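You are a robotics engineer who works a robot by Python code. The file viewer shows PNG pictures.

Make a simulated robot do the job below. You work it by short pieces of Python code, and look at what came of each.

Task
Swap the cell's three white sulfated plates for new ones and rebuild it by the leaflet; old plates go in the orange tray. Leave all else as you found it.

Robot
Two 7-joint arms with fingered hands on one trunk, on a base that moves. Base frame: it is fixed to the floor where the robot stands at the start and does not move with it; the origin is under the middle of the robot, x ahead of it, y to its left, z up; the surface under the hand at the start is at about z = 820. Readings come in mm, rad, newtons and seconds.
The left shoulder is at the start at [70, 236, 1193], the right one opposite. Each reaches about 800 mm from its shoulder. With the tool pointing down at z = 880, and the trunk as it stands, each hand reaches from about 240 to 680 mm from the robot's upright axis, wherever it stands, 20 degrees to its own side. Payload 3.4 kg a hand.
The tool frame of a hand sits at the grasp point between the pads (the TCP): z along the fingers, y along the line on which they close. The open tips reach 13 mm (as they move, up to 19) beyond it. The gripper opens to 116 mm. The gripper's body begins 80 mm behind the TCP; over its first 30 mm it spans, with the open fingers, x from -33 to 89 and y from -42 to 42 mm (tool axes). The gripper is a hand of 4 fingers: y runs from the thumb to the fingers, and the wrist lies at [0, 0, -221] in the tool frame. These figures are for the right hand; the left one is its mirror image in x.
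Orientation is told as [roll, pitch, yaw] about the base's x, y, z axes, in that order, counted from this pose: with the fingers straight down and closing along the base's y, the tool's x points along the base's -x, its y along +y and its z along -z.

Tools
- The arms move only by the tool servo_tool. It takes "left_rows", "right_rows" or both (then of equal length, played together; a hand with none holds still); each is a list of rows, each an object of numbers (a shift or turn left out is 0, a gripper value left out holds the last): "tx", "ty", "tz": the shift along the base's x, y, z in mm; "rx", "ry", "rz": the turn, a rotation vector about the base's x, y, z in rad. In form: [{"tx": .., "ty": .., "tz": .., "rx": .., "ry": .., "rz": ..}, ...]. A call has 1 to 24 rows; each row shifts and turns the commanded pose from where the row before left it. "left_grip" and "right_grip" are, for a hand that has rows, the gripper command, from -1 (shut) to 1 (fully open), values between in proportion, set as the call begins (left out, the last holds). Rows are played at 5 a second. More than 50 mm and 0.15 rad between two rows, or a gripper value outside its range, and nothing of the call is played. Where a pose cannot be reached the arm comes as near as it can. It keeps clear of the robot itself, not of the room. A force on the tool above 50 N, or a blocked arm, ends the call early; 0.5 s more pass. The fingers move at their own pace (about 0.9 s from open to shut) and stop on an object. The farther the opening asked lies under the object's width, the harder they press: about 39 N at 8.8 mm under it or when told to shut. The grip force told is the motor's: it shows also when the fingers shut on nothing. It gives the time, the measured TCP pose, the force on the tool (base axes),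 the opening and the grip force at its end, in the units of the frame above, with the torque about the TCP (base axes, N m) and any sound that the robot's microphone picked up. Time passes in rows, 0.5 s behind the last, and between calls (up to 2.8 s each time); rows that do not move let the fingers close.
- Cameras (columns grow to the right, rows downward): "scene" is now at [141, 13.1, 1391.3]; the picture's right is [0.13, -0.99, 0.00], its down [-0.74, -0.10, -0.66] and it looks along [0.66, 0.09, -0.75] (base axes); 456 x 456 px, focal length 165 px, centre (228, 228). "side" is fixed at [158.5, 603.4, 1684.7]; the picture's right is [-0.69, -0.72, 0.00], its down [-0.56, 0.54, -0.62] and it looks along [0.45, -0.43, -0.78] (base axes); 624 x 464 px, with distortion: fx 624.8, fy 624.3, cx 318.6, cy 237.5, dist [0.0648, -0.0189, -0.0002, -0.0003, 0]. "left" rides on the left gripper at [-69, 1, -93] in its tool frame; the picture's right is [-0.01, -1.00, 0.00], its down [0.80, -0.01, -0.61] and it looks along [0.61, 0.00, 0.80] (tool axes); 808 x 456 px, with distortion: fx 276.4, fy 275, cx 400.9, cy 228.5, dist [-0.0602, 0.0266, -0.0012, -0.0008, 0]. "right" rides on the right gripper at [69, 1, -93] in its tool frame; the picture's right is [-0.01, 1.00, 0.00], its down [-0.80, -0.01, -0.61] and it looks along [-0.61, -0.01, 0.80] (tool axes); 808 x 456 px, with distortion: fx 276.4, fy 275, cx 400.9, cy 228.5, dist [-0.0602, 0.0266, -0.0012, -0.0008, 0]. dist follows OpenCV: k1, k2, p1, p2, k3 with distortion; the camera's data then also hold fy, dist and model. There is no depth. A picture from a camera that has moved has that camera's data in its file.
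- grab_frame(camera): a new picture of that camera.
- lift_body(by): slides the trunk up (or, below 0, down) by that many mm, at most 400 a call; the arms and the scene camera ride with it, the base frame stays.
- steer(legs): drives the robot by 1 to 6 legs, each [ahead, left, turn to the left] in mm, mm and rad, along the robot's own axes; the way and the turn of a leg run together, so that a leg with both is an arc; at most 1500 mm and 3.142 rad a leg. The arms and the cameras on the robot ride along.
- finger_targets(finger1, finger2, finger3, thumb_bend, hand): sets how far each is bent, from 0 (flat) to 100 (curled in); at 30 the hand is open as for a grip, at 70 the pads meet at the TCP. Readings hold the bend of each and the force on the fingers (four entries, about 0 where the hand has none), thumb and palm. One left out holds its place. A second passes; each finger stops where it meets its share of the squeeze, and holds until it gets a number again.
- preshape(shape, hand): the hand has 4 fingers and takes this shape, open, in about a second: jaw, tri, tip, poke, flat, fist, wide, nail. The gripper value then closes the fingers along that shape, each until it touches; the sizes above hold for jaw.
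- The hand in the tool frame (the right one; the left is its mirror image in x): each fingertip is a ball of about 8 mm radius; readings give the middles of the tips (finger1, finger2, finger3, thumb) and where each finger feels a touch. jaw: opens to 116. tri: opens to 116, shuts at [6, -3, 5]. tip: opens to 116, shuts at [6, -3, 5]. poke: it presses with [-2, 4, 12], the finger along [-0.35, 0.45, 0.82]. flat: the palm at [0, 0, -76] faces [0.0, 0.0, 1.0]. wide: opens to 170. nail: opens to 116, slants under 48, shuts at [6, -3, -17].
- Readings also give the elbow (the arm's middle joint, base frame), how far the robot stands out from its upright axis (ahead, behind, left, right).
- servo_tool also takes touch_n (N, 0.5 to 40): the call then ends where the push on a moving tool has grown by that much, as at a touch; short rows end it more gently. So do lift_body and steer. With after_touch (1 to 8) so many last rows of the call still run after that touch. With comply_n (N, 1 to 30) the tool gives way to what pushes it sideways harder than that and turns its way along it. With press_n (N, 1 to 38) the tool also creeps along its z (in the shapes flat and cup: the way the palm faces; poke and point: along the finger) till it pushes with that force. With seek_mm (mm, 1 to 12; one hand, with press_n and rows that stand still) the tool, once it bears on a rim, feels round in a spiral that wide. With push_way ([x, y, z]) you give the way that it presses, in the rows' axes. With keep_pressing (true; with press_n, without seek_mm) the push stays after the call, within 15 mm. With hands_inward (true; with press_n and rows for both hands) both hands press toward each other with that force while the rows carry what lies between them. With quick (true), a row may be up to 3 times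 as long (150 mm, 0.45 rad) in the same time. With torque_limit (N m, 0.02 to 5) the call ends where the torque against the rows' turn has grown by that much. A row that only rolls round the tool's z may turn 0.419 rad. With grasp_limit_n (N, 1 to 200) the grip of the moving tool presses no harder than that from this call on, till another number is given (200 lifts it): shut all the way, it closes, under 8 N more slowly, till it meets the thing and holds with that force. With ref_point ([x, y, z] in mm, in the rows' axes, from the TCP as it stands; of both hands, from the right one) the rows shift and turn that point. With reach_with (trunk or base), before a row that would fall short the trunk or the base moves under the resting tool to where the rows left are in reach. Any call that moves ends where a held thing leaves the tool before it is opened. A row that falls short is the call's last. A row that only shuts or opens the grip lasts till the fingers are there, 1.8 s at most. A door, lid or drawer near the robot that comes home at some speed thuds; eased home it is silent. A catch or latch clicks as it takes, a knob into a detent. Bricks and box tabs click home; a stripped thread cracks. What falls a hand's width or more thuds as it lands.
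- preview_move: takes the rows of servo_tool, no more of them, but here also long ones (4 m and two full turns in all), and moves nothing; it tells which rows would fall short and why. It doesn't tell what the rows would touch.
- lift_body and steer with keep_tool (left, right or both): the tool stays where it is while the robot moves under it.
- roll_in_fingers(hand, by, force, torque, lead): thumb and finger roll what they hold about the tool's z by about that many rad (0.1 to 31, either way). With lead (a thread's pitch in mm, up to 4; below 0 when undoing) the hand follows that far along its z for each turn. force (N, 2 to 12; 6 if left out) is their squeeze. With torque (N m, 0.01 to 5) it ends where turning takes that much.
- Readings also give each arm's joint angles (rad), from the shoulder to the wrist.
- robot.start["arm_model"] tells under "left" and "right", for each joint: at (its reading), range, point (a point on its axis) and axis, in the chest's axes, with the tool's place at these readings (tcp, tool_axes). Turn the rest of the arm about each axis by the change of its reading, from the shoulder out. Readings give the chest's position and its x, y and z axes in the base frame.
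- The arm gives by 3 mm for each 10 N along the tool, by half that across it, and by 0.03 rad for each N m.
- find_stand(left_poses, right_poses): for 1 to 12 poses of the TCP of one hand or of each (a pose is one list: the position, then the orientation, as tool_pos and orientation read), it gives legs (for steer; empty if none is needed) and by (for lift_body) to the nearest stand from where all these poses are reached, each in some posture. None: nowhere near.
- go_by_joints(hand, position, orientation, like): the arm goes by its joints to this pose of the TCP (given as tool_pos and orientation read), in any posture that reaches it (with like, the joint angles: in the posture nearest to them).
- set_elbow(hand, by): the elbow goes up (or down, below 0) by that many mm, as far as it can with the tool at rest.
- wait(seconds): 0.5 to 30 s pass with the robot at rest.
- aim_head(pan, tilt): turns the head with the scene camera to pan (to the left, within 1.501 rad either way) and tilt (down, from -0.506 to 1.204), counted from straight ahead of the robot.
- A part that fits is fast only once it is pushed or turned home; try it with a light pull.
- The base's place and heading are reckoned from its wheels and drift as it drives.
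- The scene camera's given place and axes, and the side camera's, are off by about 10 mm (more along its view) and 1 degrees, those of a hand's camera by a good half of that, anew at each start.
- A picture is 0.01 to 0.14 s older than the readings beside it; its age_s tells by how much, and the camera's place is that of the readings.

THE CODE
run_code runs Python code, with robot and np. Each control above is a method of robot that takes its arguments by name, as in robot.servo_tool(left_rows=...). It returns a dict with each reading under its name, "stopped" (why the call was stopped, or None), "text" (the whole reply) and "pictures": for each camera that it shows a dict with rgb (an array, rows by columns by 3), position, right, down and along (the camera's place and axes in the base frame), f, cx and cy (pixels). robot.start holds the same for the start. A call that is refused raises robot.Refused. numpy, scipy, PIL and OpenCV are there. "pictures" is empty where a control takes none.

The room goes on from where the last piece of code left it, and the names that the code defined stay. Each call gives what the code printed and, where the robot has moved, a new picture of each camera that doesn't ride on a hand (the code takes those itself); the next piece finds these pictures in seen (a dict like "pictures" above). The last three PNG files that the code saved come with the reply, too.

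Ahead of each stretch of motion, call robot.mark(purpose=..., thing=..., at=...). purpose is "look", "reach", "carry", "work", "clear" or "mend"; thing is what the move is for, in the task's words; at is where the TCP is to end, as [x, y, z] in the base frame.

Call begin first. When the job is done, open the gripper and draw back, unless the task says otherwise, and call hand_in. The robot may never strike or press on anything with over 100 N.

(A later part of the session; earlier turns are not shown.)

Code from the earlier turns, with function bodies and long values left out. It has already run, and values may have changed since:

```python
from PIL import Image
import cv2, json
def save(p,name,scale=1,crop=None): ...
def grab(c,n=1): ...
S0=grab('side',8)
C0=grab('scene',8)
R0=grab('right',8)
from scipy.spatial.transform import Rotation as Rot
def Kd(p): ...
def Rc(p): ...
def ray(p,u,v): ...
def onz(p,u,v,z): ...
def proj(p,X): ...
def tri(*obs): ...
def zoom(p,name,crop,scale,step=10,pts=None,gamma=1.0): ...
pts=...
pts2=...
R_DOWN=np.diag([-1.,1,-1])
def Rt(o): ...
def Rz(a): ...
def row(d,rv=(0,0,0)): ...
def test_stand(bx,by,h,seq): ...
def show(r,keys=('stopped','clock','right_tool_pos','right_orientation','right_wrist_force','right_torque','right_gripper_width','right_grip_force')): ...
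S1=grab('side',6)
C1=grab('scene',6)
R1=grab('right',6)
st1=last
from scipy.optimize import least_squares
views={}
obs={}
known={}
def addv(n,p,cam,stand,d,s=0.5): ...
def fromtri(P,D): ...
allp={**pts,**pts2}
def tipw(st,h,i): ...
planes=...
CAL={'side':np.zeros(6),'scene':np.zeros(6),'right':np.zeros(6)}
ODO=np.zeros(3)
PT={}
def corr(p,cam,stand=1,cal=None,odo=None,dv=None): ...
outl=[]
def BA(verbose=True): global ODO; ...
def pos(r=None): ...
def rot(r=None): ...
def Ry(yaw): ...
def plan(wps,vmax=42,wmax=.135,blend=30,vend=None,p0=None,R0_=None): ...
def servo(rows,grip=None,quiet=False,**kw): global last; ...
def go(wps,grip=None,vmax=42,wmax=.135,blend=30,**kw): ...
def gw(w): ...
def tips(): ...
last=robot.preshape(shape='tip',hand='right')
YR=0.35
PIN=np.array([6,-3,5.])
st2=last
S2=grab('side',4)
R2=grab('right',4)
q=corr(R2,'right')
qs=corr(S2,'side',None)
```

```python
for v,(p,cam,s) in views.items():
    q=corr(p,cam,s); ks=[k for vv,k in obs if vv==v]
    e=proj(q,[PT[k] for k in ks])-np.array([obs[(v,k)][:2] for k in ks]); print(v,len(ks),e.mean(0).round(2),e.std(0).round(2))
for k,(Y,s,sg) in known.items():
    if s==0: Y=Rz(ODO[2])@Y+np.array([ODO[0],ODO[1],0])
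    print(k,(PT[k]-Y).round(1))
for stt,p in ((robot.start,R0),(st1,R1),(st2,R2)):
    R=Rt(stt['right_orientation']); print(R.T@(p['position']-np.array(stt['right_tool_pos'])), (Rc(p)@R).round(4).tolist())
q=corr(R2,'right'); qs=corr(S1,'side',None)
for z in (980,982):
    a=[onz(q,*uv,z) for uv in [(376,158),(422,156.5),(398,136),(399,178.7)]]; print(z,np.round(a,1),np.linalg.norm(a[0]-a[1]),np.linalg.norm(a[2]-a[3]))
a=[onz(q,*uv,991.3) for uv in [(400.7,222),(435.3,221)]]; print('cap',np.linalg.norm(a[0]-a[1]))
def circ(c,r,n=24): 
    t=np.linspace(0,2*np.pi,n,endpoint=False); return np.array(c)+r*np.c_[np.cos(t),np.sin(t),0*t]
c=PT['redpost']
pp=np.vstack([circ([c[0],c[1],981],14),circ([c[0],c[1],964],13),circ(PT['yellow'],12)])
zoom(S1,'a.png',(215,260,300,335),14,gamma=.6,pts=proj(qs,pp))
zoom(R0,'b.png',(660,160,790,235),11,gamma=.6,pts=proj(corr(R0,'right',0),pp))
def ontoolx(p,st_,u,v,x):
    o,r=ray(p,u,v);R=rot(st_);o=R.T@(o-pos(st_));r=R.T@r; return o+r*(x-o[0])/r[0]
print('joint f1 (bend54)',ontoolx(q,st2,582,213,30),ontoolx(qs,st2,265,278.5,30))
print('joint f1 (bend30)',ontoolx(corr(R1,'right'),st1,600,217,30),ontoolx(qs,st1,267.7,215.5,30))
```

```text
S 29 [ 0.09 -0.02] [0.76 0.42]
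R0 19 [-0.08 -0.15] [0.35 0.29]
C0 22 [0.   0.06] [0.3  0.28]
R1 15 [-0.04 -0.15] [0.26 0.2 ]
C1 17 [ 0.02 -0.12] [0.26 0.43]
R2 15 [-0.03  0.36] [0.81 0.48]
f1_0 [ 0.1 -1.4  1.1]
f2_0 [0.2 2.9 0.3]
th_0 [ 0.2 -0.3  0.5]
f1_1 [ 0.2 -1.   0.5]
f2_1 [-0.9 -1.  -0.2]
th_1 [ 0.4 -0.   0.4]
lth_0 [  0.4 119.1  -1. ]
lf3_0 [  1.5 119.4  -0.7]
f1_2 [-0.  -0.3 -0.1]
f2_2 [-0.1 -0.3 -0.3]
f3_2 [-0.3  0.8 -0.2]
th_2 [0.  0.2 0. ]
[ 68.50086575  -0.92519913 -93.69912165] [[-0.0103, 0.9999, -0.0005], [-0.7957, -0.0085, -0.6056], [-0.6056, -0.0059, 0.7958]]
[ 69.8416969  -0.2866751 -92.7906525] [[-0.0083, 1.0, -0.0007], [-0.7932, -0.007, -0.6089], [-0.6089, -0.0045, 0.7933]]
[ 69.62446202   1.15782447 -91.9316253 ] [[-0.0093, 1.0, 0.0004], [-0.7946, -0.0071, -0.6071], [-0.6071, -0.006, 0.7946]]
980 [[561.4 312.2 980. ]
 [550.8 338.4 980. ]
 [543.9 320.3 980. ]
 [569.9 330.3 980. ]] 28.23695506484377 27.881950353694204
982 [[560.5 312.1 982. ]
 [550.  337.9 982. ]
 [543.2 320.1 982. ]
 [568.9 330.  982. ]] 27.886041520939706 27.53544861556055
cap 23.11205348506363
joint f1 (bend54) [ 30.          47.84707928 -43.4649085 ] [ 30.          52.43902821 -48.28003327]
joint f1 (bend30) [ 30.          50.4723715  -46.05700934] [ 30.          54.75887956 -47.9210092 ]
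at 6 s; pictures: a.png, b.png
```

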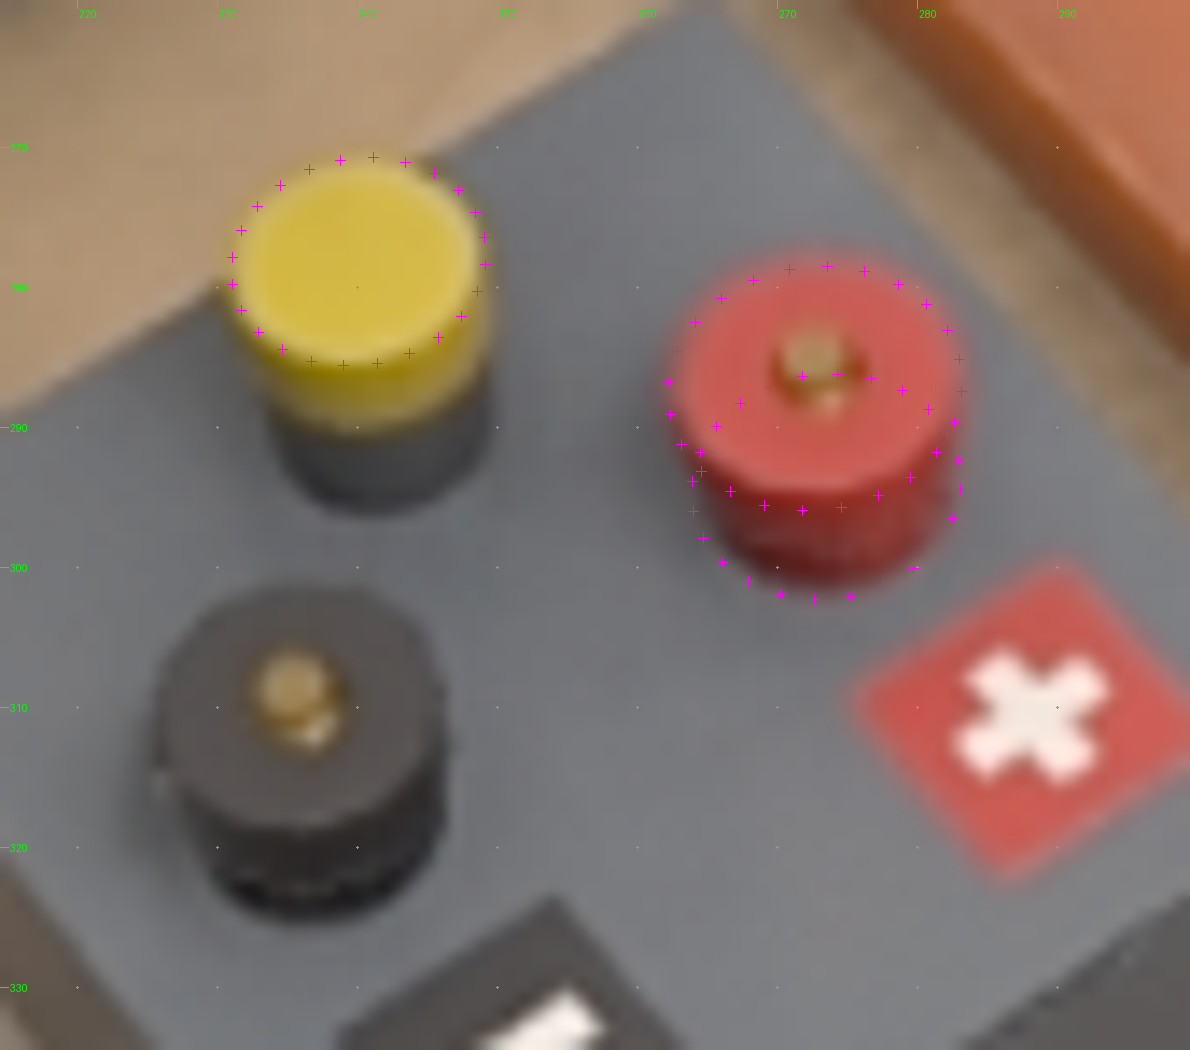

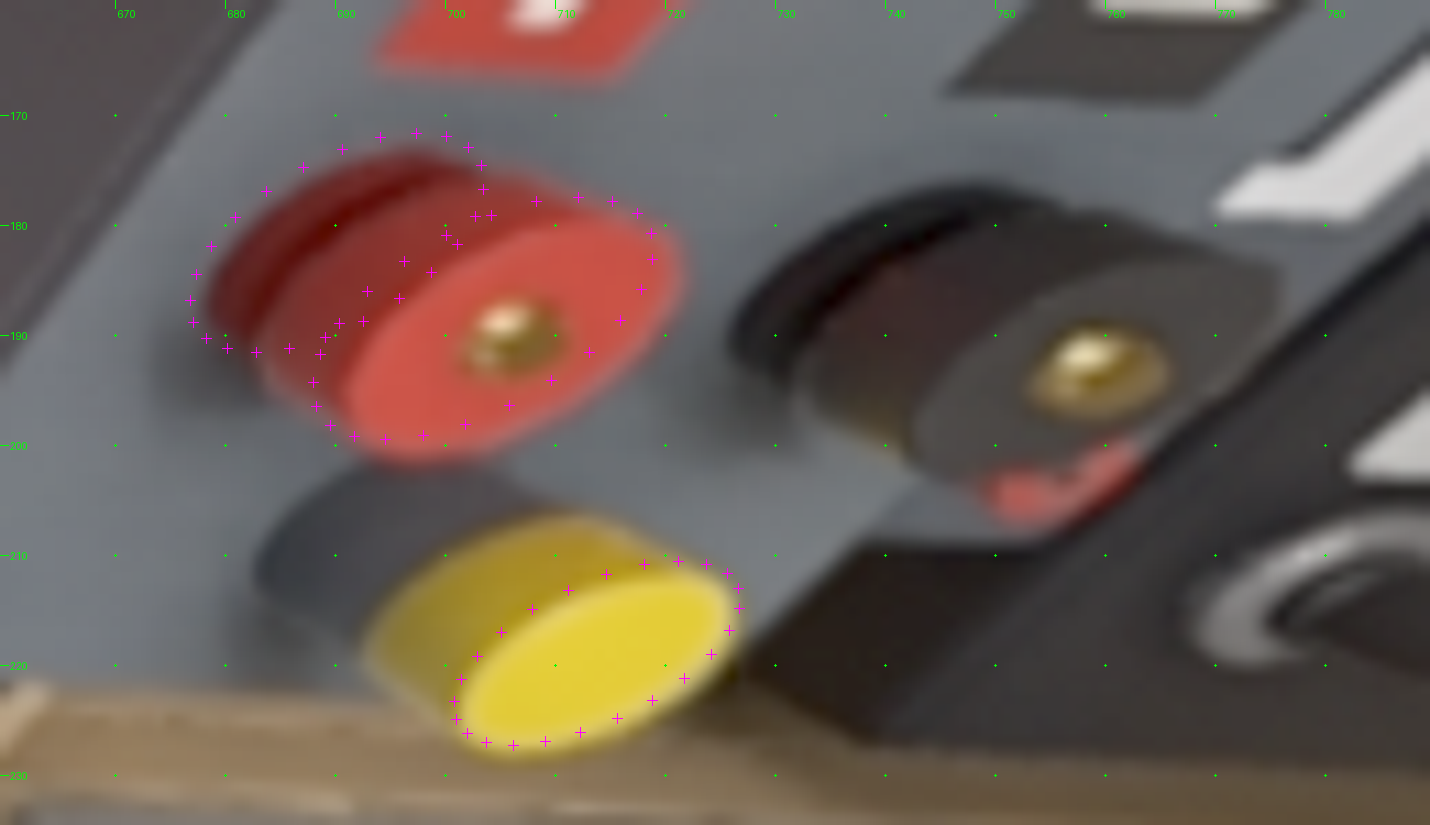

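```python
for k in ['lth_0','lf3_0']: obs.pop(('S',k)); known.pop(k); PT.pop(k)
# mount of the hand camera as given (mean over readings)
MS=[(robot.start,R0),(st1,R1),(st2,R2)]
def mount():
    t=np.mean([Rt(s['right_orientation']).T@(p['position']-np.array(s['right_tool_pos'])) for s,p in MS],0)
    M=np.mean([Rc(p)@Rt(s['right_orientation']) for s,p in MS],0);u,_,vt=np.linalg.svd(M); return t,u@vt
MT,MR=mount(); MT=(MT+2*np.array([69,.8,-93]))/3
def tcp_cam(p):
    R=MR.T@Rc(p); R=R.T; return np.array(p['position'])-R@MT,R
def eul(R): return Rot.from_matrix(R@R_DOWN).as_euler('xyz')
for s,p in MS:
    t,R=tcp_cam(p); print(t.round(2),eul(R).round(4),s['right_tool_pos'],s['right_orientation'])
print('cmd delta',(np.array([554,322,1035])-Ry(YR)@PIN-pos(st1)).round(2),'cam delta',(tcp_cam(R2)[0]-tcp_cam(R1)[0]).round(2))
for i,(s,p) in enumerate(MS):
    t,R=tcp_cam(p); y=66.2 if i<2 else 31
    for nm,v in (('f1',[19,y,5]),('f2',[-19,y,5]),('f3',[-19,-y,5]),('th',[19,-y,5])):
        if f'{nm}_{i}' in known: known[f'{nm}_{i}']=(t+R@np.array(v),min(i,1),.7)
obs[('R2','f3_2')]=(340,238,1.5); obs[('R2','f2_2')]=(460.5,238,1.5)
BA()
r=robot.preview_move(right_rows=[row([0,0,-50],[0,0,-.7]),row([0,0,0],[0,0,2.05])]); print(r['text'])
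```

```text
[ 474.82  -21.8  1144.53] [-0.0008  0.002  -0.    ] [474.4, -20.3, 1143.9] [-0.001, 0.0, 0.001]
[ 550.26  308.38 1144.7 ] [-0.0006  0.0009  0.254 ] [550.6, 309.2, 1144.7] [-0.001, 0.003, 0.253]
[ 556.91  326.75 1038.29] [-0.0017  0.0011  0.352 ] [557.6, 326.4, 1039.3] [-0.001, 0.001, 0.352]
cmd delta [   8.01   17.68 -104.7 ] cam delta [   6.65   18.37 -106.42]
cost 35.9 odo [-1.934  2.82  -0.002]
side [-2.5926 -3.5728  3.8321  0.0025  0.0117  0.0056]
scene [ 2.1629 -0.5552  4.3111  0.0038 -0.0177 -0.0004]
right [ 0.5154  5.284  -7.9064 -0.     -0.0014  0.0006]
S {'trayFL': [1.3, -0.5], 'f1_2': [-1.0, -0.9]}
R0 {'base+': [-1.0, -0.4]}
C0 {}
R1 {}
C1 {'lidFL': [-0.3, -1.1]}
R2 {}
{'base+': [552.7, 277.6, 833.3], 'baseBR': [633.7, 249.2, 833.1], 'baseFL': [483.4, 460.6, 833.1], 'baseFR': [466.7, 263.6, 832.9], 'blkpost': [560.7, 384.9, 981.3], 'caseFRb': [500.0, 307.6, 836.1], 'greylugL': [545.2, -284.9, 933.0], 'greylugR': [541.4, -298.9, 937.4], 'lid+': [521.9, 328.5, 960.5], 'lid-': [527.2, 388.2, 960.4], 'lidBL': [620.4, 405.8, 960.3], 'lidBR': [610.8, 295.2, 960.1], 'lidFL': [505.3, 414.9, 960.3], 'lidFR': [496.0, 304.7, 959.6], 'peg1': [799.8, -257.8, 830.8], 'redpost': [556.1, 325.6, 981.3], 'screwB': [717.7, 487.5, 821.0], 'screwF': [498.3, 504.1, 820.8], 'tableFR': [375.8, -333.9, 820.9], 'trayBL': [869.3, 32.3, 835.4], 'trayBR': [843.3, -358.2, 835.4], 'trayFL': [434.0, 66.2, 835.3], 'trayFR': [405.3, -321.3, 835.5], 'yellow': [591.5, 352.2, 988.0]}
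every row is in reach
right fingertips at the last pose, as now bent (base frame): [[529.0, 302.0, 985.0], [524.0, 340.0, 985.0], [586.0, 348.0, 985.0], [591.0, 310.0, 985.0]]
at 6 s; pictures: scene, side
```

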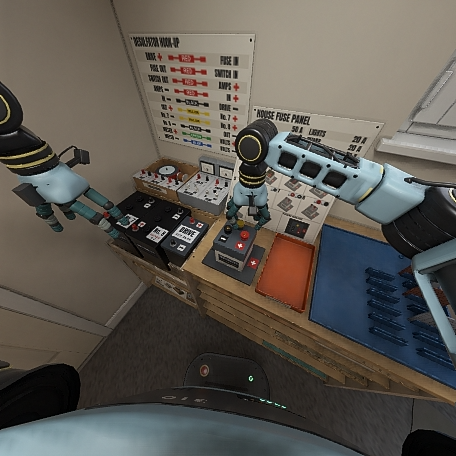

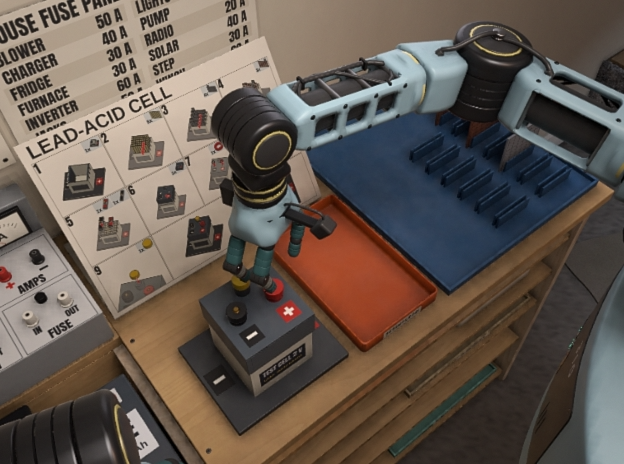

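```python
CP=(pos(st2)+tcp_cam(R2)[0])/2; CR=Ry(.352)
def pos(r=None): return CP.copy() if r is None else np.array(r['right_tool_pos'],float)
def rot(r=None): return CR.copy() if r is None else Rt(r['right_orientation'])
def extra(r):
    e=[l for l in r['text'].split('\n') if not any(l.startswith(s) for s in ('left_','right_','clock','trunk tr','robot x','stands','chest','head','right joints'))]
    if e: print(e)
def servo(rows,grip=None,quiet=False,**kw):
    global last,CP,CR
    for i in range(0,len(rows),24):
        a=dict(kw); rs=rows[i:i+24]
        if grip is not None and i==0: a['right_grip']=float(grip)
        last=robot.servo_tool(right_rows=rs,**a)
        ref=CR.T@np.array(kw['ref_point']) if 'ref_point' in kw else np.zeros(3)
        for w in rs:
            p=CP+CR@ref+np.array([w['tx'],w['ty'],w['tz']]); CR=Rot.from_rotvec([w['rx'],w['ry'],w['rz']]).as_matrix()@CR; CP=p-CR@ref
        if last['stopped'] or any(k in kw for k in ('press_n','comply_n','seek_mm')):
            CP=pos(last); CR=rot(last)
        if last['stopped']: break
    if not quiet: show(last); print('   cmd',CP.round(1),eul(CR).round(3))
    extra(last); return last
PF=np.array([-19,0,5.]); PN=np.array([19,0,5.])
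def tcpfor(X,R,P=PF): return np.array(X,float)-R@P
def handpic(n=3):
    p=grab('right',n); return p
def cam_at(p,P=None,R=None):
    """hand camera placed from the tracked tool pose"""
    P=CP if P is None else P; R=CR if R is None else R
    q=dict(p); q['position']=P+R@MT; q['right'],q['down'],q['along']=MR@R.T; return corr(q,'right')
RED=np.array([556.1,325.6]); BLK=np.array([560.7,384.9])
Ya=np.radians(-20)
robot.mark(purpose='reach',thing='red nut',at=tcpfor([*RED,976],Ry(Ya)).tolist())
go([(tcpfor([*RED,1000],Ry(Ya)),Ry(Ya))],grip=gw(38)); tips()
st3=last; R3=handpic(); MS.append((st3,R3)); print(tcp_cam(R3)[0],eul(tcp_cam(R3)[1]))
q=cam_at(R3)
zoom(R3,'a.png',(280,60,560,300),5,gamma=.8,pts=np.vstack([proj(q,circ([*RED,979.7],14,12)),proj(q,[PT[k] for k in ['redpost','blkpost','yellow','lid+','lid-','lidFR','lidFL']])]))
```

```text
{'stopped': None, 'clock': 7.4, 'tool_pos': [538.7, 330.5, 1005.2], 'orientation': [-0.003, -0.005, -0.352], 'wrist_force': [0.0, 0.4, 0.7], 'torque': [-0.02, -0.02, -0.01], 'gripper_width': 38.9, 'grip_force': 0.0}
   cmd [ 538.2  332.1 1005. ] [ 0.     0.    -0.349]
tips [[19.6, 27.5, 3.0], [-18.9, 27.3, 4.4], [-19.0, -26.5, 4.3], [19.1, -27.1, 4.6]] bend [57.0, 57.0, 57.0, 57.0] ff [0.0, 0.1, 0.1, 0.0, 0.0, 0.0]
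[ 539.2574825   330.26526947 1005.54510323] [-0.00442263 -0.00400577 -0.35352886]
at 7 s; pictures: scene, side, a.png
```

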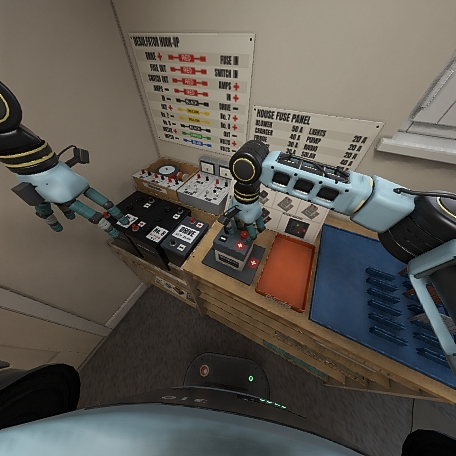

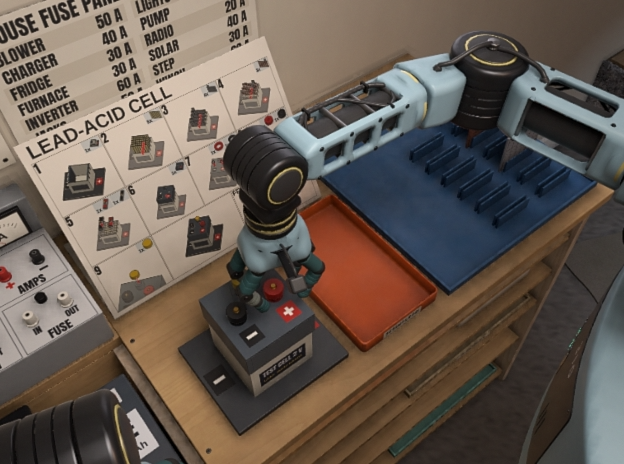

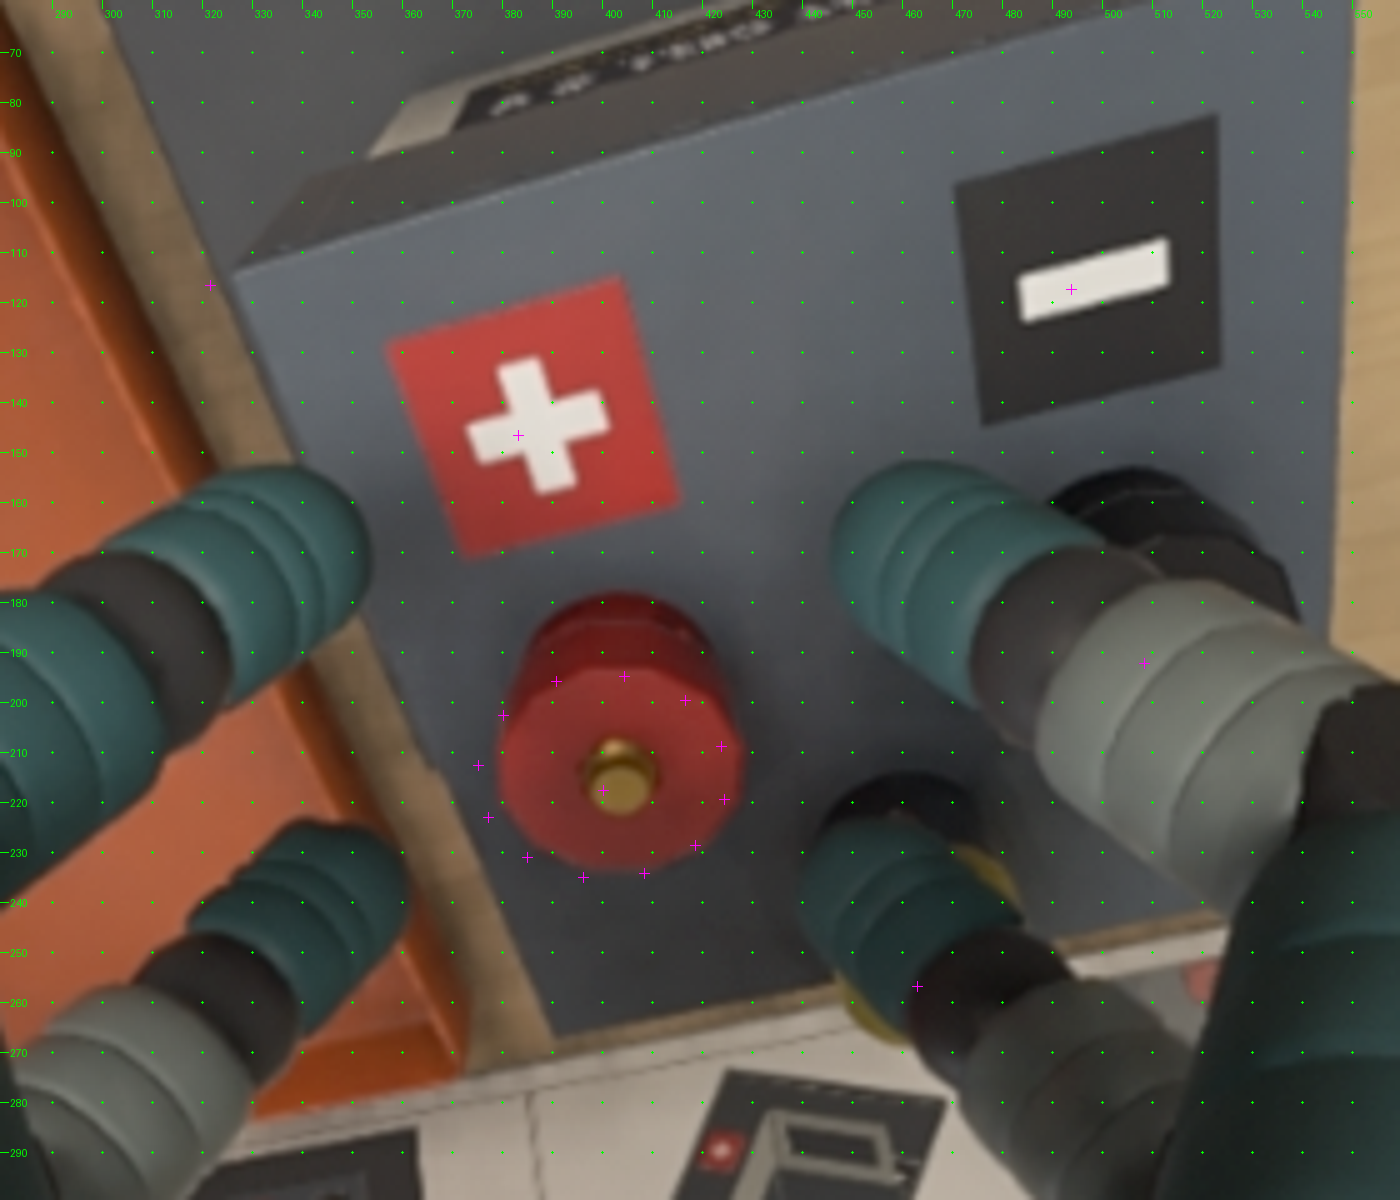

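```python
def meas_pose(p,r=None):
    r=r or last; t,R=tcp_cam(p)
    return (t+pos(r))/2, Rot.from_matrix([R,rot(r)]).mean().as_matrix()
def avgview(p,r=None):
    P,R=meas_pose(p,r); q=dict(p); q['position']=P+R@MT; q['right'],q['down'],q['along']=MR@R.T; return q
for n,(s,p) in zip(['R0','R1','R2'],MS): views[n]=(avgview(p,s),'right',views[n][2])
addv('R3',avgview(R3,st3),'right',1,{'redpost':(403.5,217.5),'lid+':(387,144.6),'lid-':(498.2,115.5),'lidFR':(326,114.3),'lidBR':(390.3,266.5),
 'th_3':(335.3,171,1),'f1_3':(463.7,170,1),'f3_3':(347,237.5,1.5),'f2_3':(453.5,237.5,1.5)})
# fingertips as points fixed in the tool frame of each view
TOOLPT={}
for i,(s,p) in enumerate(MS):
    t,R=meas_pose(p,s); y=[66.2,66.2,31,27.1][i]; z=[5,5,4.9,4.6][i]
    for nm,v in (('f1',[19,y,z]),('f2',[-19,y,z]),('f3',[-19,-y,z]),('th',[19,-y,z])):
        if any(k==f'{nm}_{i}' for _,k in obs): known[f'{nm}_{i}']=(t+R@np.array(v),min(i,1),.7)
BA()
def pnp(p,d,r=None,w=1.0):
    """tool pose from known points d={name or xyz:(u,v)}, with the readings as a prior"""
    P0,Q0=meas_pose(p,r); X=np.array([PT[k] if isinstance(k,str) else k for k in d]); uv=np.array(list(d.values()))
    def f(x):
        q=cam_at(p,P0+x[:3],Rot.from_rotvec(x[3:]).as_matrix()@Q0)
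        return np.concatenate([(proj(q,X)-uv).ravel()/.6,x[:3]/(1.0*w),x[3:]/(.002*w)])
    s=least_squares(f,np.zeros(6),x_scale=[1,1,1,.005,.005,.005]); print('pnp shift',s.x.round(4),'res',np.abs(s.fun[:-6]*.6).max().round(1))
    return P0+s.x[:3],Rot.from_rotvec(s.x[3:]).as_matrix()@Q0
P,Q=pnp(R3,{k:obs[('R3',k)][:2] for k in ['redpost','lid+','lid-','lidFR','lidBR']})
print(P,eul(Q),'post in tool',Q.T@(PT['redpost']-P))
```

```text
cost 43.1 odo [-1.995  3.99  -0.003]
side [-2.96   -2.6346  6.0757  0.001   0.0118  0.0035]
scene [ 1.8616 -0.0181  5.7668  0.0015 -0.0184 -0.0008]
right [ 0.5103  5.2315 -7.6792  0.0017 -0.0004 -0.0002]
S {'trayFL': [1.3, -0.5], 'f1_2': [-0.9, -1.1]}
R0 {'redpost': [-0.1, 1.1], 'base+': [-1.0, -0.4]}
C0 {}
R1 {}
C1 {'lidFL': [-0.2, -1.1]}
R2 {'f3_2': [-0.9, 0.6]}
R3 {'f3_3': [-0.2, 1.1]}
{'base+': [553.4, 277.9, 834.4], 'baseBR': [634.1, 249.4, 834.1], 'baseFL': [484.5, 460.5, 834.1], 'baseFR': [467.6, 264.1, 833.9], 'blkpost': [561.2, 384.7, 982.2], 'caseFRb': [500.9, 307.8, 837.2], 'greylugL': [544.9, -282.7, 933.9], 'greylugR': [541.0, -296.8, 938.2], 'lid+': [522.5, 328.7, 961.1], 'lid-': [527.9, 388.2, 961.1], 'lidBL': [621.0, 405.5, 961.0], 'lidBR': [611.0, 295.2, 960.9], 'lidFL': [506.1, 414.9, 961.0], 'lidFR': [496.7, 305.1, 960.0], 'peg1': [798.9, -256.1, 832.6], 'redpost': [556.6, 325.6, 982.4], 'screwB': [718.3, 486.9, 822.2], 'screwF': [499.5, 503.7, 822.0], 'tableFR': [376.1, -331.1, 822.1], 'trayBL': [869.6, 33.0, 836.5], 'trayBR': [842.7, -357.0, 836.5], 'trayFL': [434.7, 67.3, 836.4], 'trayFR': [405.6, -318.7, 836.6], 'yellow': [591.9, 352.2, 988.8]}
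pnp shift [-0.1596 -0.0761  0.0032 -0.0003 -0.0001  0.001 ] res 0.7
[ 538.81917617  330.30650066 1005.37576097] [-0.00392593 -0.0046955  -0.35179047] post in tool [-18.2115155    1.78731301  23.00564072]
at 7 s; pictures: none, as the robot has not moved
```

```python
CP,CR=P.copy(),Q.copy()
RED=PT['redpost'][:2].copy(); BLK=PT['blkpost'][:2].copy()
def still(n=1): return [row([0,0,0]) for i in range(n)]
def axis_t(r=None):
    r=r or last; d=CR@PF/1000; return r['right_torque'][2]-np.cross(d,np.array(r['right_wrist_force']))[2]
go([(tcpfor([*RED,977],Ry(Ya)),Ry(Ya))],vmax=12,touch_n=8)
if not last['stopped']:
    robot.mark(purpose='work',thing='red nut',at=tcpfor([*RED,977],Ry(Ya+1.99)).tolist())
    servo(still(3),grip=gw(18)); tips(); print(axis_t())
    R4=handpic(2); save(R4,'a.png',4,(280,100,540,300))
    print([l for l in last['text'].split('\n') if 'touch' in l])
```

```text
{'stopped': None, 'clock': 9.0, 'tool_pos': [538.2, 333.3, 982.6], 'orientation': [0.001, 0.004, -0.351], 'wrist_force': [-0.5, 0.8, -0.4], 'torque': [0.01, 0.01, -0.04], 'gripper_width': 38.9, 'grip_force': 0.1}
   cmd [538.7 332.1 982. ] [ 0.     0.    -0.349]
{'stopped': None, 'clock': 10.8, 'tool_pos': [539.2, 332.5, 984.7], 'orientation': [0.002, 0.002, -0.353], 'wrist_force': [0.1, -1.1, 2.6], 'torque': [-0.05, -0.01, -0.05], 'gripper_width': 18.0, 'grip_force': 0.0}
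   cmd [538.7 332.1 982. ] [ 0.     0.    -0.349]
tips [[19.4, 17.2, 5.1], [-19.5, 19.1, 5.9], [-19.2, -19.1, 5.7], [19.2, -17.2, 3.5]] bend [64.0, 62.0, 62.0, 64.0] ff [0.2, 2.7, 3.2, 0.0, 0.0, 0.0]
-0.031010262497893286
['right_touch: [-, [-17.6, 12.7, 6.9], [-19.2, -13.6, 5.8], -]']
at 11 s; pictures: scene, side, a.png
```

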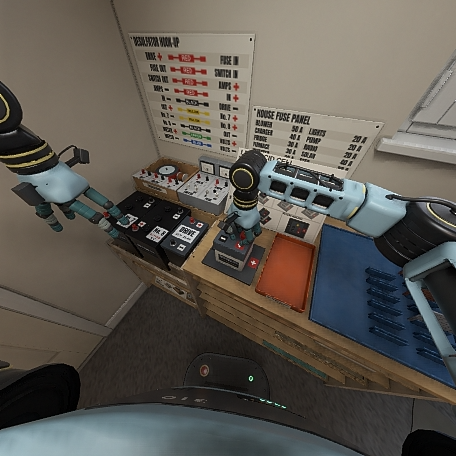

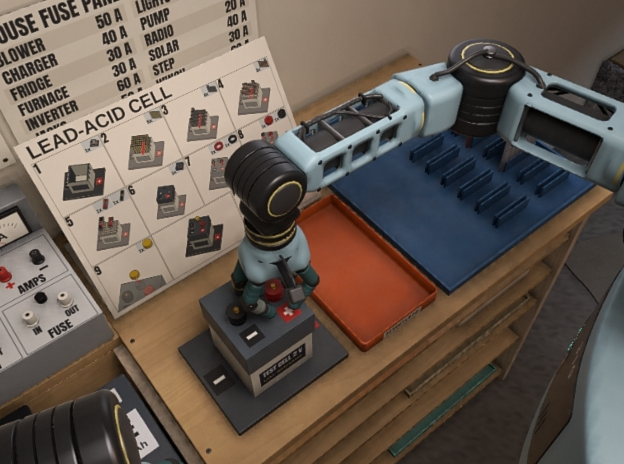

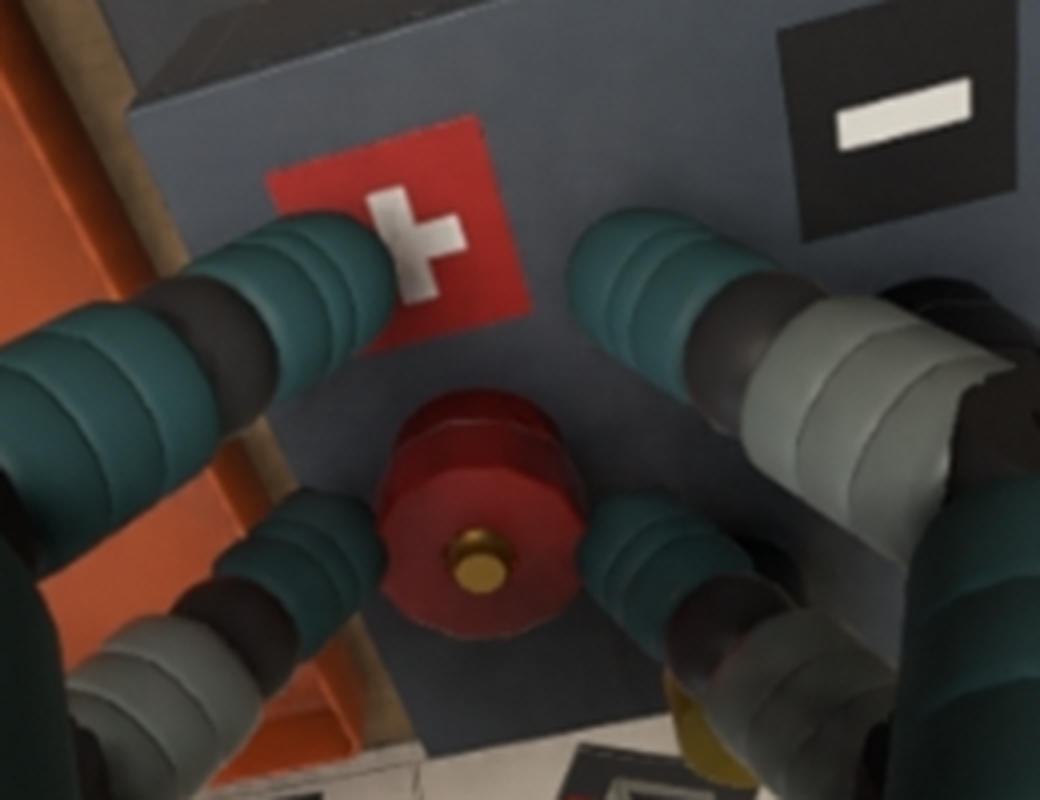

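```python
def turn(a,dz=0,n=None,grip=None,pre=0,post=0,**kw):
    n=n or int(np.ceil(abs(a)/.148))
    rows=still(pre)+[row([0,0,dz/n],[0,0,a/n]) for i in range(n)]+still(post)
    return servo(rows,grip=grip,ref_point=(CR@PF).tolist(),**kw)
def touch(): print([l for l in last['text'].split('\n') if 'touch' in l])
servo(still(3),grip=gw(2)); tips(); touch(); print(axis_t())
T=[]
for i in range(4):
    turn(.04,post=3,quiet=True); print(round(axis_t(),3),last['right_wrist_force'],last['right_orientation'],last['right_finger forces'],last['stopped'])
    T.append(axis_t())
tips();touch()
R5=handpic(2); save(R5,'a.png',4,(280,100,540,300))
```

```text
{'stopped': None, 'clock': 16.4, 'tool_pos': [539.5, 333.8, 984.0], 'orientation': [0.001, 0.004, -0.353], 'wrist_force': [0.3, -0.4, -1.7], 'torque': [0.0, 0.0, -0.01], 'gripper_width': 8.0, 'grip_force': 39.0}
   cmd [538.7 332.1 982. ] [ 0.     0.    -0.349]
tips [[18.4, 3.9, 4.4], [-19.0, 16.7, 3.8], [-18.9, -17.3, 4.2], [19.1, -4.5, 2.0]] bend [72.0, 64.0, 63.0, 76.0] ff [0.0, 35.4, 35.2, 0.0, 0.0, 0.1]
['right_touch: [-, [-18.5, 13.5, 3.5], [-19.3, -13.5, 3.8], -]']
-0.004807850898983407
-0.196 [0.3, 1.9, -1.1] [0.0, 0.004, -0.315] [0.0, 36.5, 35.3, 0.0, 0.1, 0.1] None
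-0.286 [-2.1, 2.0, 0.7] [0.003, -0.002, -0.28] [0.0, 37.2, 37.1, 0.0, 0.0, 0.0] None
-0.312 [-1.6, 1.0, 0.0] [0.002, -0.001, -0.24] [0.1, 37.3, 36.9, 0.0, 0.0, 0.0] None
-0.319 [-2.1, 0.9, -0.7] [0.001, 0.0, -0.197] [0.0, 37.1, 37.1, 0.0, 0.1, 0.0] None
tips [[18.4, 3.9, 4.4], [-19.0, 16.7, 3.8], [-18.9, -17.3, 4.2], [19.1, -4.5, 2.0]] bend [72.0, 64.0, 63.0, 76.0] ff [0.0, 37.1, 37.1, 0.0, 0.1, 0.0]
['right_touch: [-, [-17.7, 13.3, 4.0], [-19.4, -14.8, 4.0], -]']
at 20 s; pictures: scene, side, a.png
```

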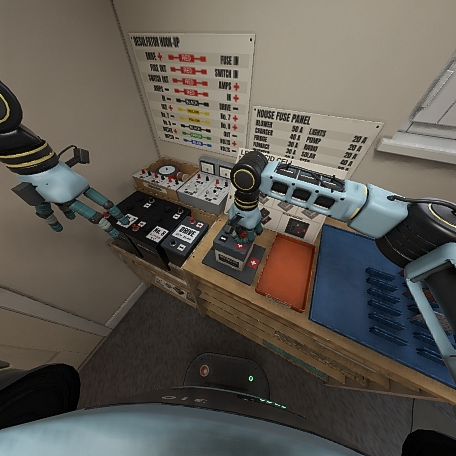

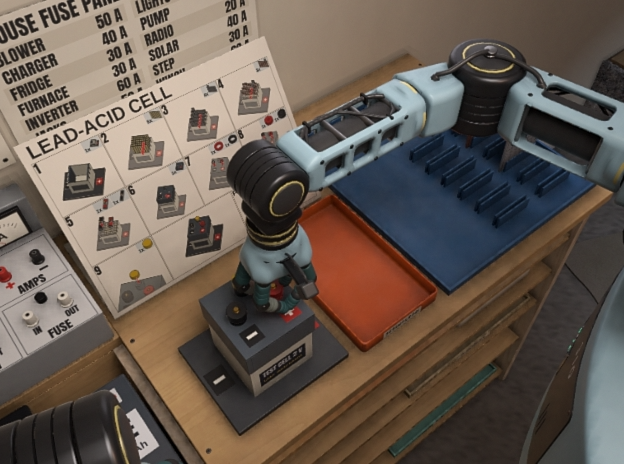

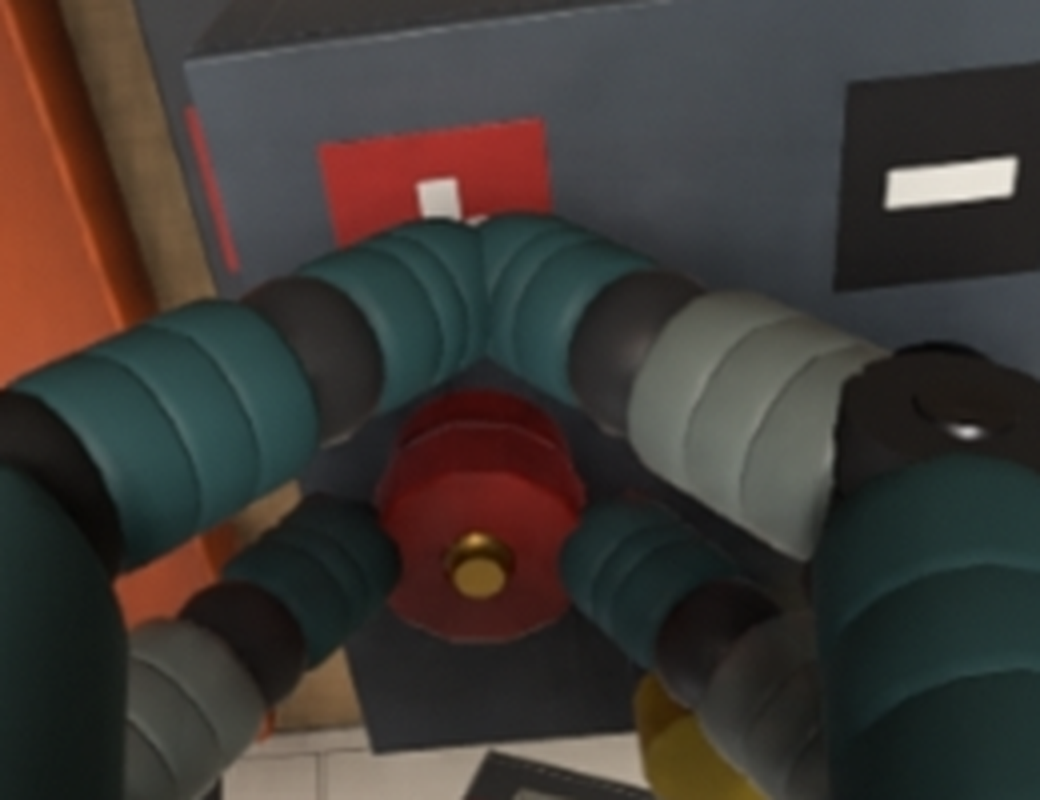

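```python
def topview(q,c,z,half=25,ppm=16,yaw=0):
    n=int(2*half*ppm); g=(np.arange(n)+.5)/ppm-half
    A,B=np.meshgrid(-g,-g,indexing='ij')  # up = +x, right = -y
    X=np.c_[A.ravel(),B.ravel(),0*A.ravel()]@Rz(yaw).T+np.array([c[0],c[1],z])
    Xc=(X-np.array(q['position']))@Rc(q).T; x=Xc[:,0]/Xc[:,2];y=Xc[:,1]/Xc[:,2]; K,d=Kd(q); r2=x*x+y*y; k=1+d[0]*r2+d[1]*r2*r2
    u=K[0,0]*(x*k+2*d[2]*x*y+d[3]*(r2+2*x*x))+K[0,2]; v=K[1,1]*(y*k+d[2]*(r2+2*y*y)+2*d[3]*x*y)+K[1,2]
    return cv2.remap(q['rgb'],u.reshape(n,n).astype(np.float32),v.reshape(n,n).astype(np.float32),cv2.INTER_CUBIC)
def hc(p,r=None): return corr(avgview(p,r),'right')
def gam(a,g): return (255*(a/255.)**g).astype(np.uint8)
ims=[topview(corr(avgview(R3,st3),'right'),RED,980.7,20,14),topview(corr(R4,'right'),RED,980.7,20,14),topview(corr(R5,'right'),RED,980.7,20,14)]
Image.fromarray(gam(np.hstack(ims),.6)).save('a.png')
S5=grab('side',4); d=np.abs(S5['rgb'].astype(int)-S1['rgb']).clip(0,60)*4
Image.fromarray(d[250:450,160:380].astype(np.uint8)).resize((880,800)).save('b.png')
```

```text
at 22 s; pictures: a.png, b.png
```

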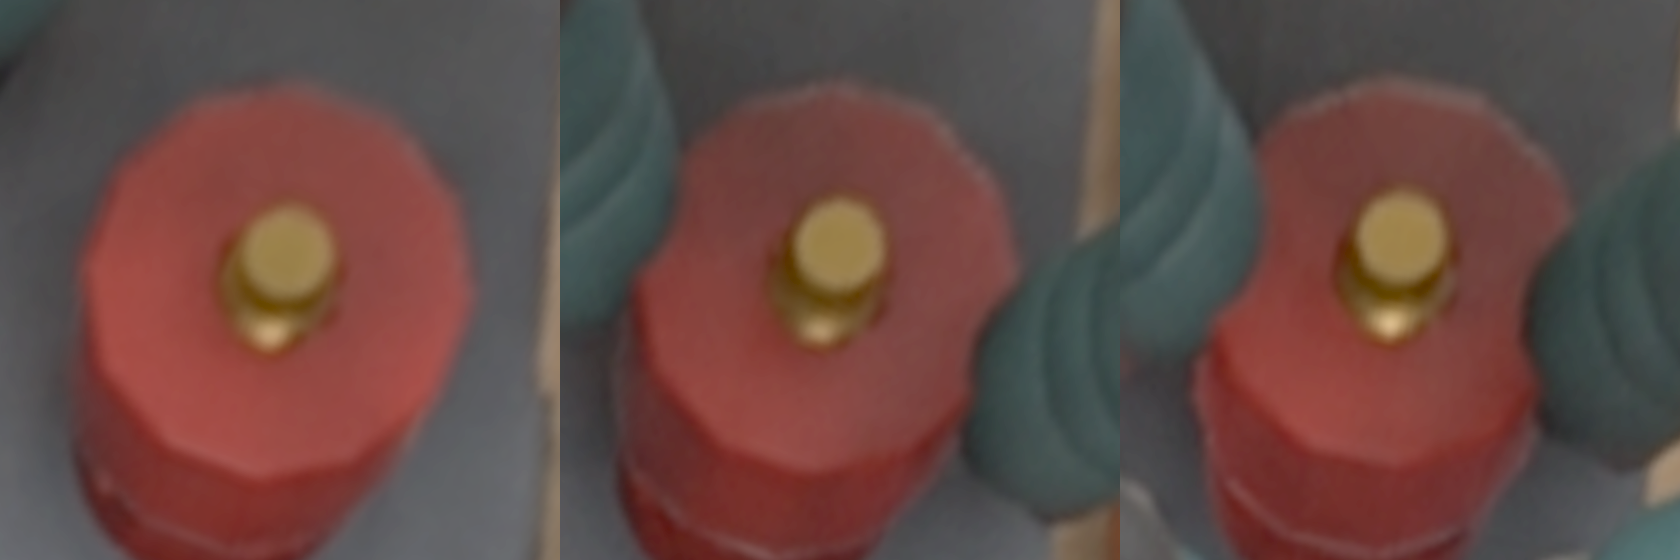

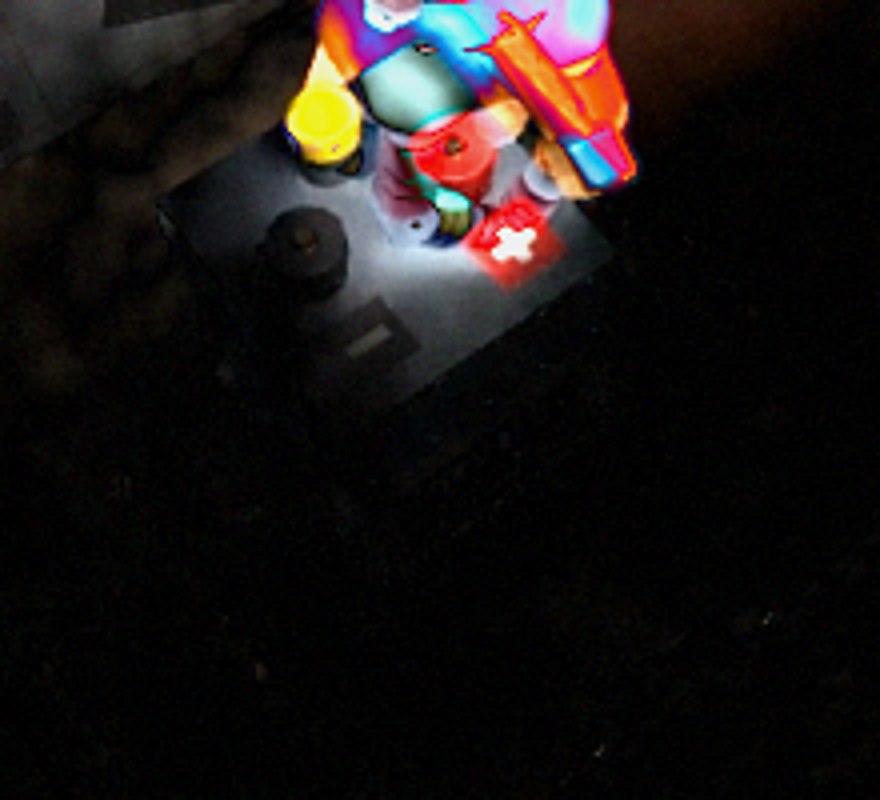

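```python
for a in (.3,1.53):
    turn(a,dz=a/(2*np.pi)*1.5,post=3,torque_limit=.6); print(round(axis_t(),3),last['right_finger forces']); touch()
R6=handpic(2); save(R6,'a.png',4,(280,100,540,300))
```

```text
{'stopped': None, 'clock': 25.7, 'tool_pos': [538.2, 324.6, 983.7], 'orientation': [0.005, 0.008, 0.111], 'wrist_force': [-0.7, 1.1, -1.4], 'torque': [0.01, 0.05, -0.03], 'gripper_width': 8.4, 'grip_force': 38.8}
   cmd [537.7 323.5 982.1] [0.    0.    0.111]
-0.052 [0.1, 36.3, 35.1, 0.1, 0.0, 0.0]
['right_touch: [-, [-17.9, 13.4, 3.8], [-19.4, -13.1, 3.4], -]']
{'stopped': None, 'clock': 28.6, 'tool_pos': [557.4, 305.1, 984.1], 'orientation': [0.008, 0.002, 1.643], 'wrist_force': [0.7, 1.9, 2.4], 'torque': [0.03, -0.05, -0.03], 'gripper_width': 8.4, 'grip_force': 39.3}
   cmd [557.9 306.6 982.4] [0.    0.    1.641]
-0.014 [0.0, 36.0, 36.0, 0.1, 0.0, 0.0]
['right_touch: [-, [-18.1, 13.3, 4.5], [-18.2, -12.6, 4.3], -]']
at 29 s; pictures: scene, side, a.png
```

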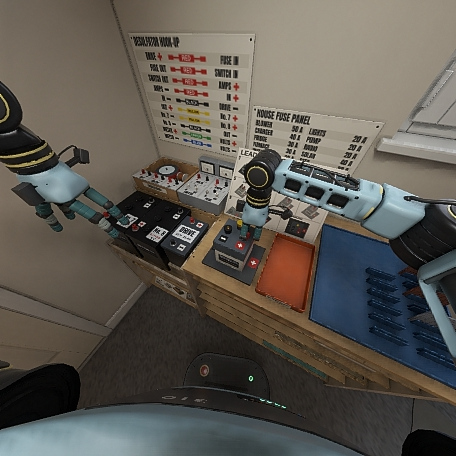

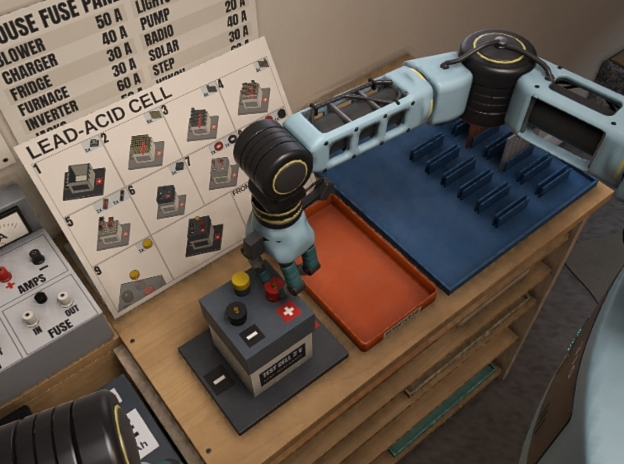

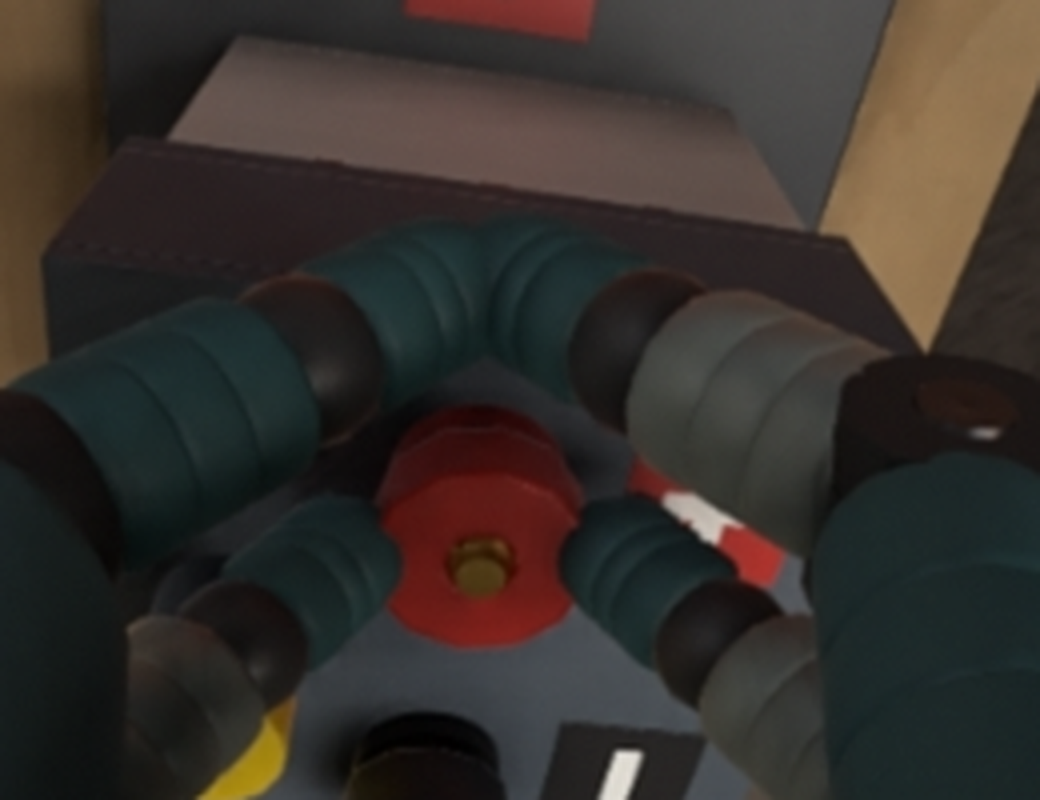

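```python
STR=1.99
def eased(a,dz,mx):
    n=int(np.ceil(abs(a)/mx+.9)); w=np.ones(n); w[0]=w[-1]=.55; w/=w.sum()
    return [row([0,0,dz*k],[0,0,a*k]) for k in w]
def spin(a,dz=0,grip=None,pre=0,post=0,mx=.148,**kw):
    return servo(still(pre)+eased(a,dz,mx)+still(post),grip=grip,ref_point=(CR@PF).tolist(),quiet=True,**kw)
def brief(t=''): print(t,last['stopped'],'t',last['clock'],'p',last['right_tool_pos'],'yaw',last['right_orientation'][2],'F',last['right_wrist_force'],'T',round(axis_t(),3),'ff',last['right_finger forces'][:4],'w',last['right_gripper_width'],'cz',CP[2].round(1))
MX=.148
try:
    spin(-STR,-.8,grip=gw(35),pre=1,mx=.3); MX=.3
except robot.Refused as e:
    print(e); spin(-STR,-.8,grip=gw(35),pre=1)
brief('back')
Ra=handpic(2); qa=hc(Ra)
servo(still(3),grip=gw(2),grasp_limit_n=16,quiet=True); brief('shut'); touch()
spin(STR,1.0,post=3,mx=MX); brief('turned'); touch()
Rb=handpic(2); qb=hc(Rb)
Image.fromarray(gam(np.hstack([topview(qa,RED,982.4,20,14),topview(qb,RED,982.4,20,14)]),.6)).save('a.png')
```

```text
row 2 steps farther than a row can; nothing moved
back None t 35.2 p [538.5, 331.6, 982.2] yaw -0.353 F [-0.2, 0.8, 0.0] T -0.013 ff [0.0, 0.0, 0.1, 0.0] w 35.4 cz 981.6
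shut None t 40.8 p [538.6, 331.8, 981.8] yaw -0.35 F [-0.2, -0.3, -1.7] T 0.037 ff [0.0, 13.3, 12.8, 0.0] w 5.4 cz 981.6
['right_touch: [-, [-19.7, 15.2, 3.5], [-16.9, -13.1, 4.4], -]']
turned None t 44.5 p [557.2, 305.8, 983.6] yaw 1.638 F [0.7, -0.1, -2.6] T -0.017 ff [0.0, 12.9, 13.1, 0.0] w 5.3 cz 982.6
['right_touch: [-, [-19.6, 14.4, 3.6], [-17.6, -11.8, 4.2], -]']
at 45 s; pictures: scene, side, a.png
```

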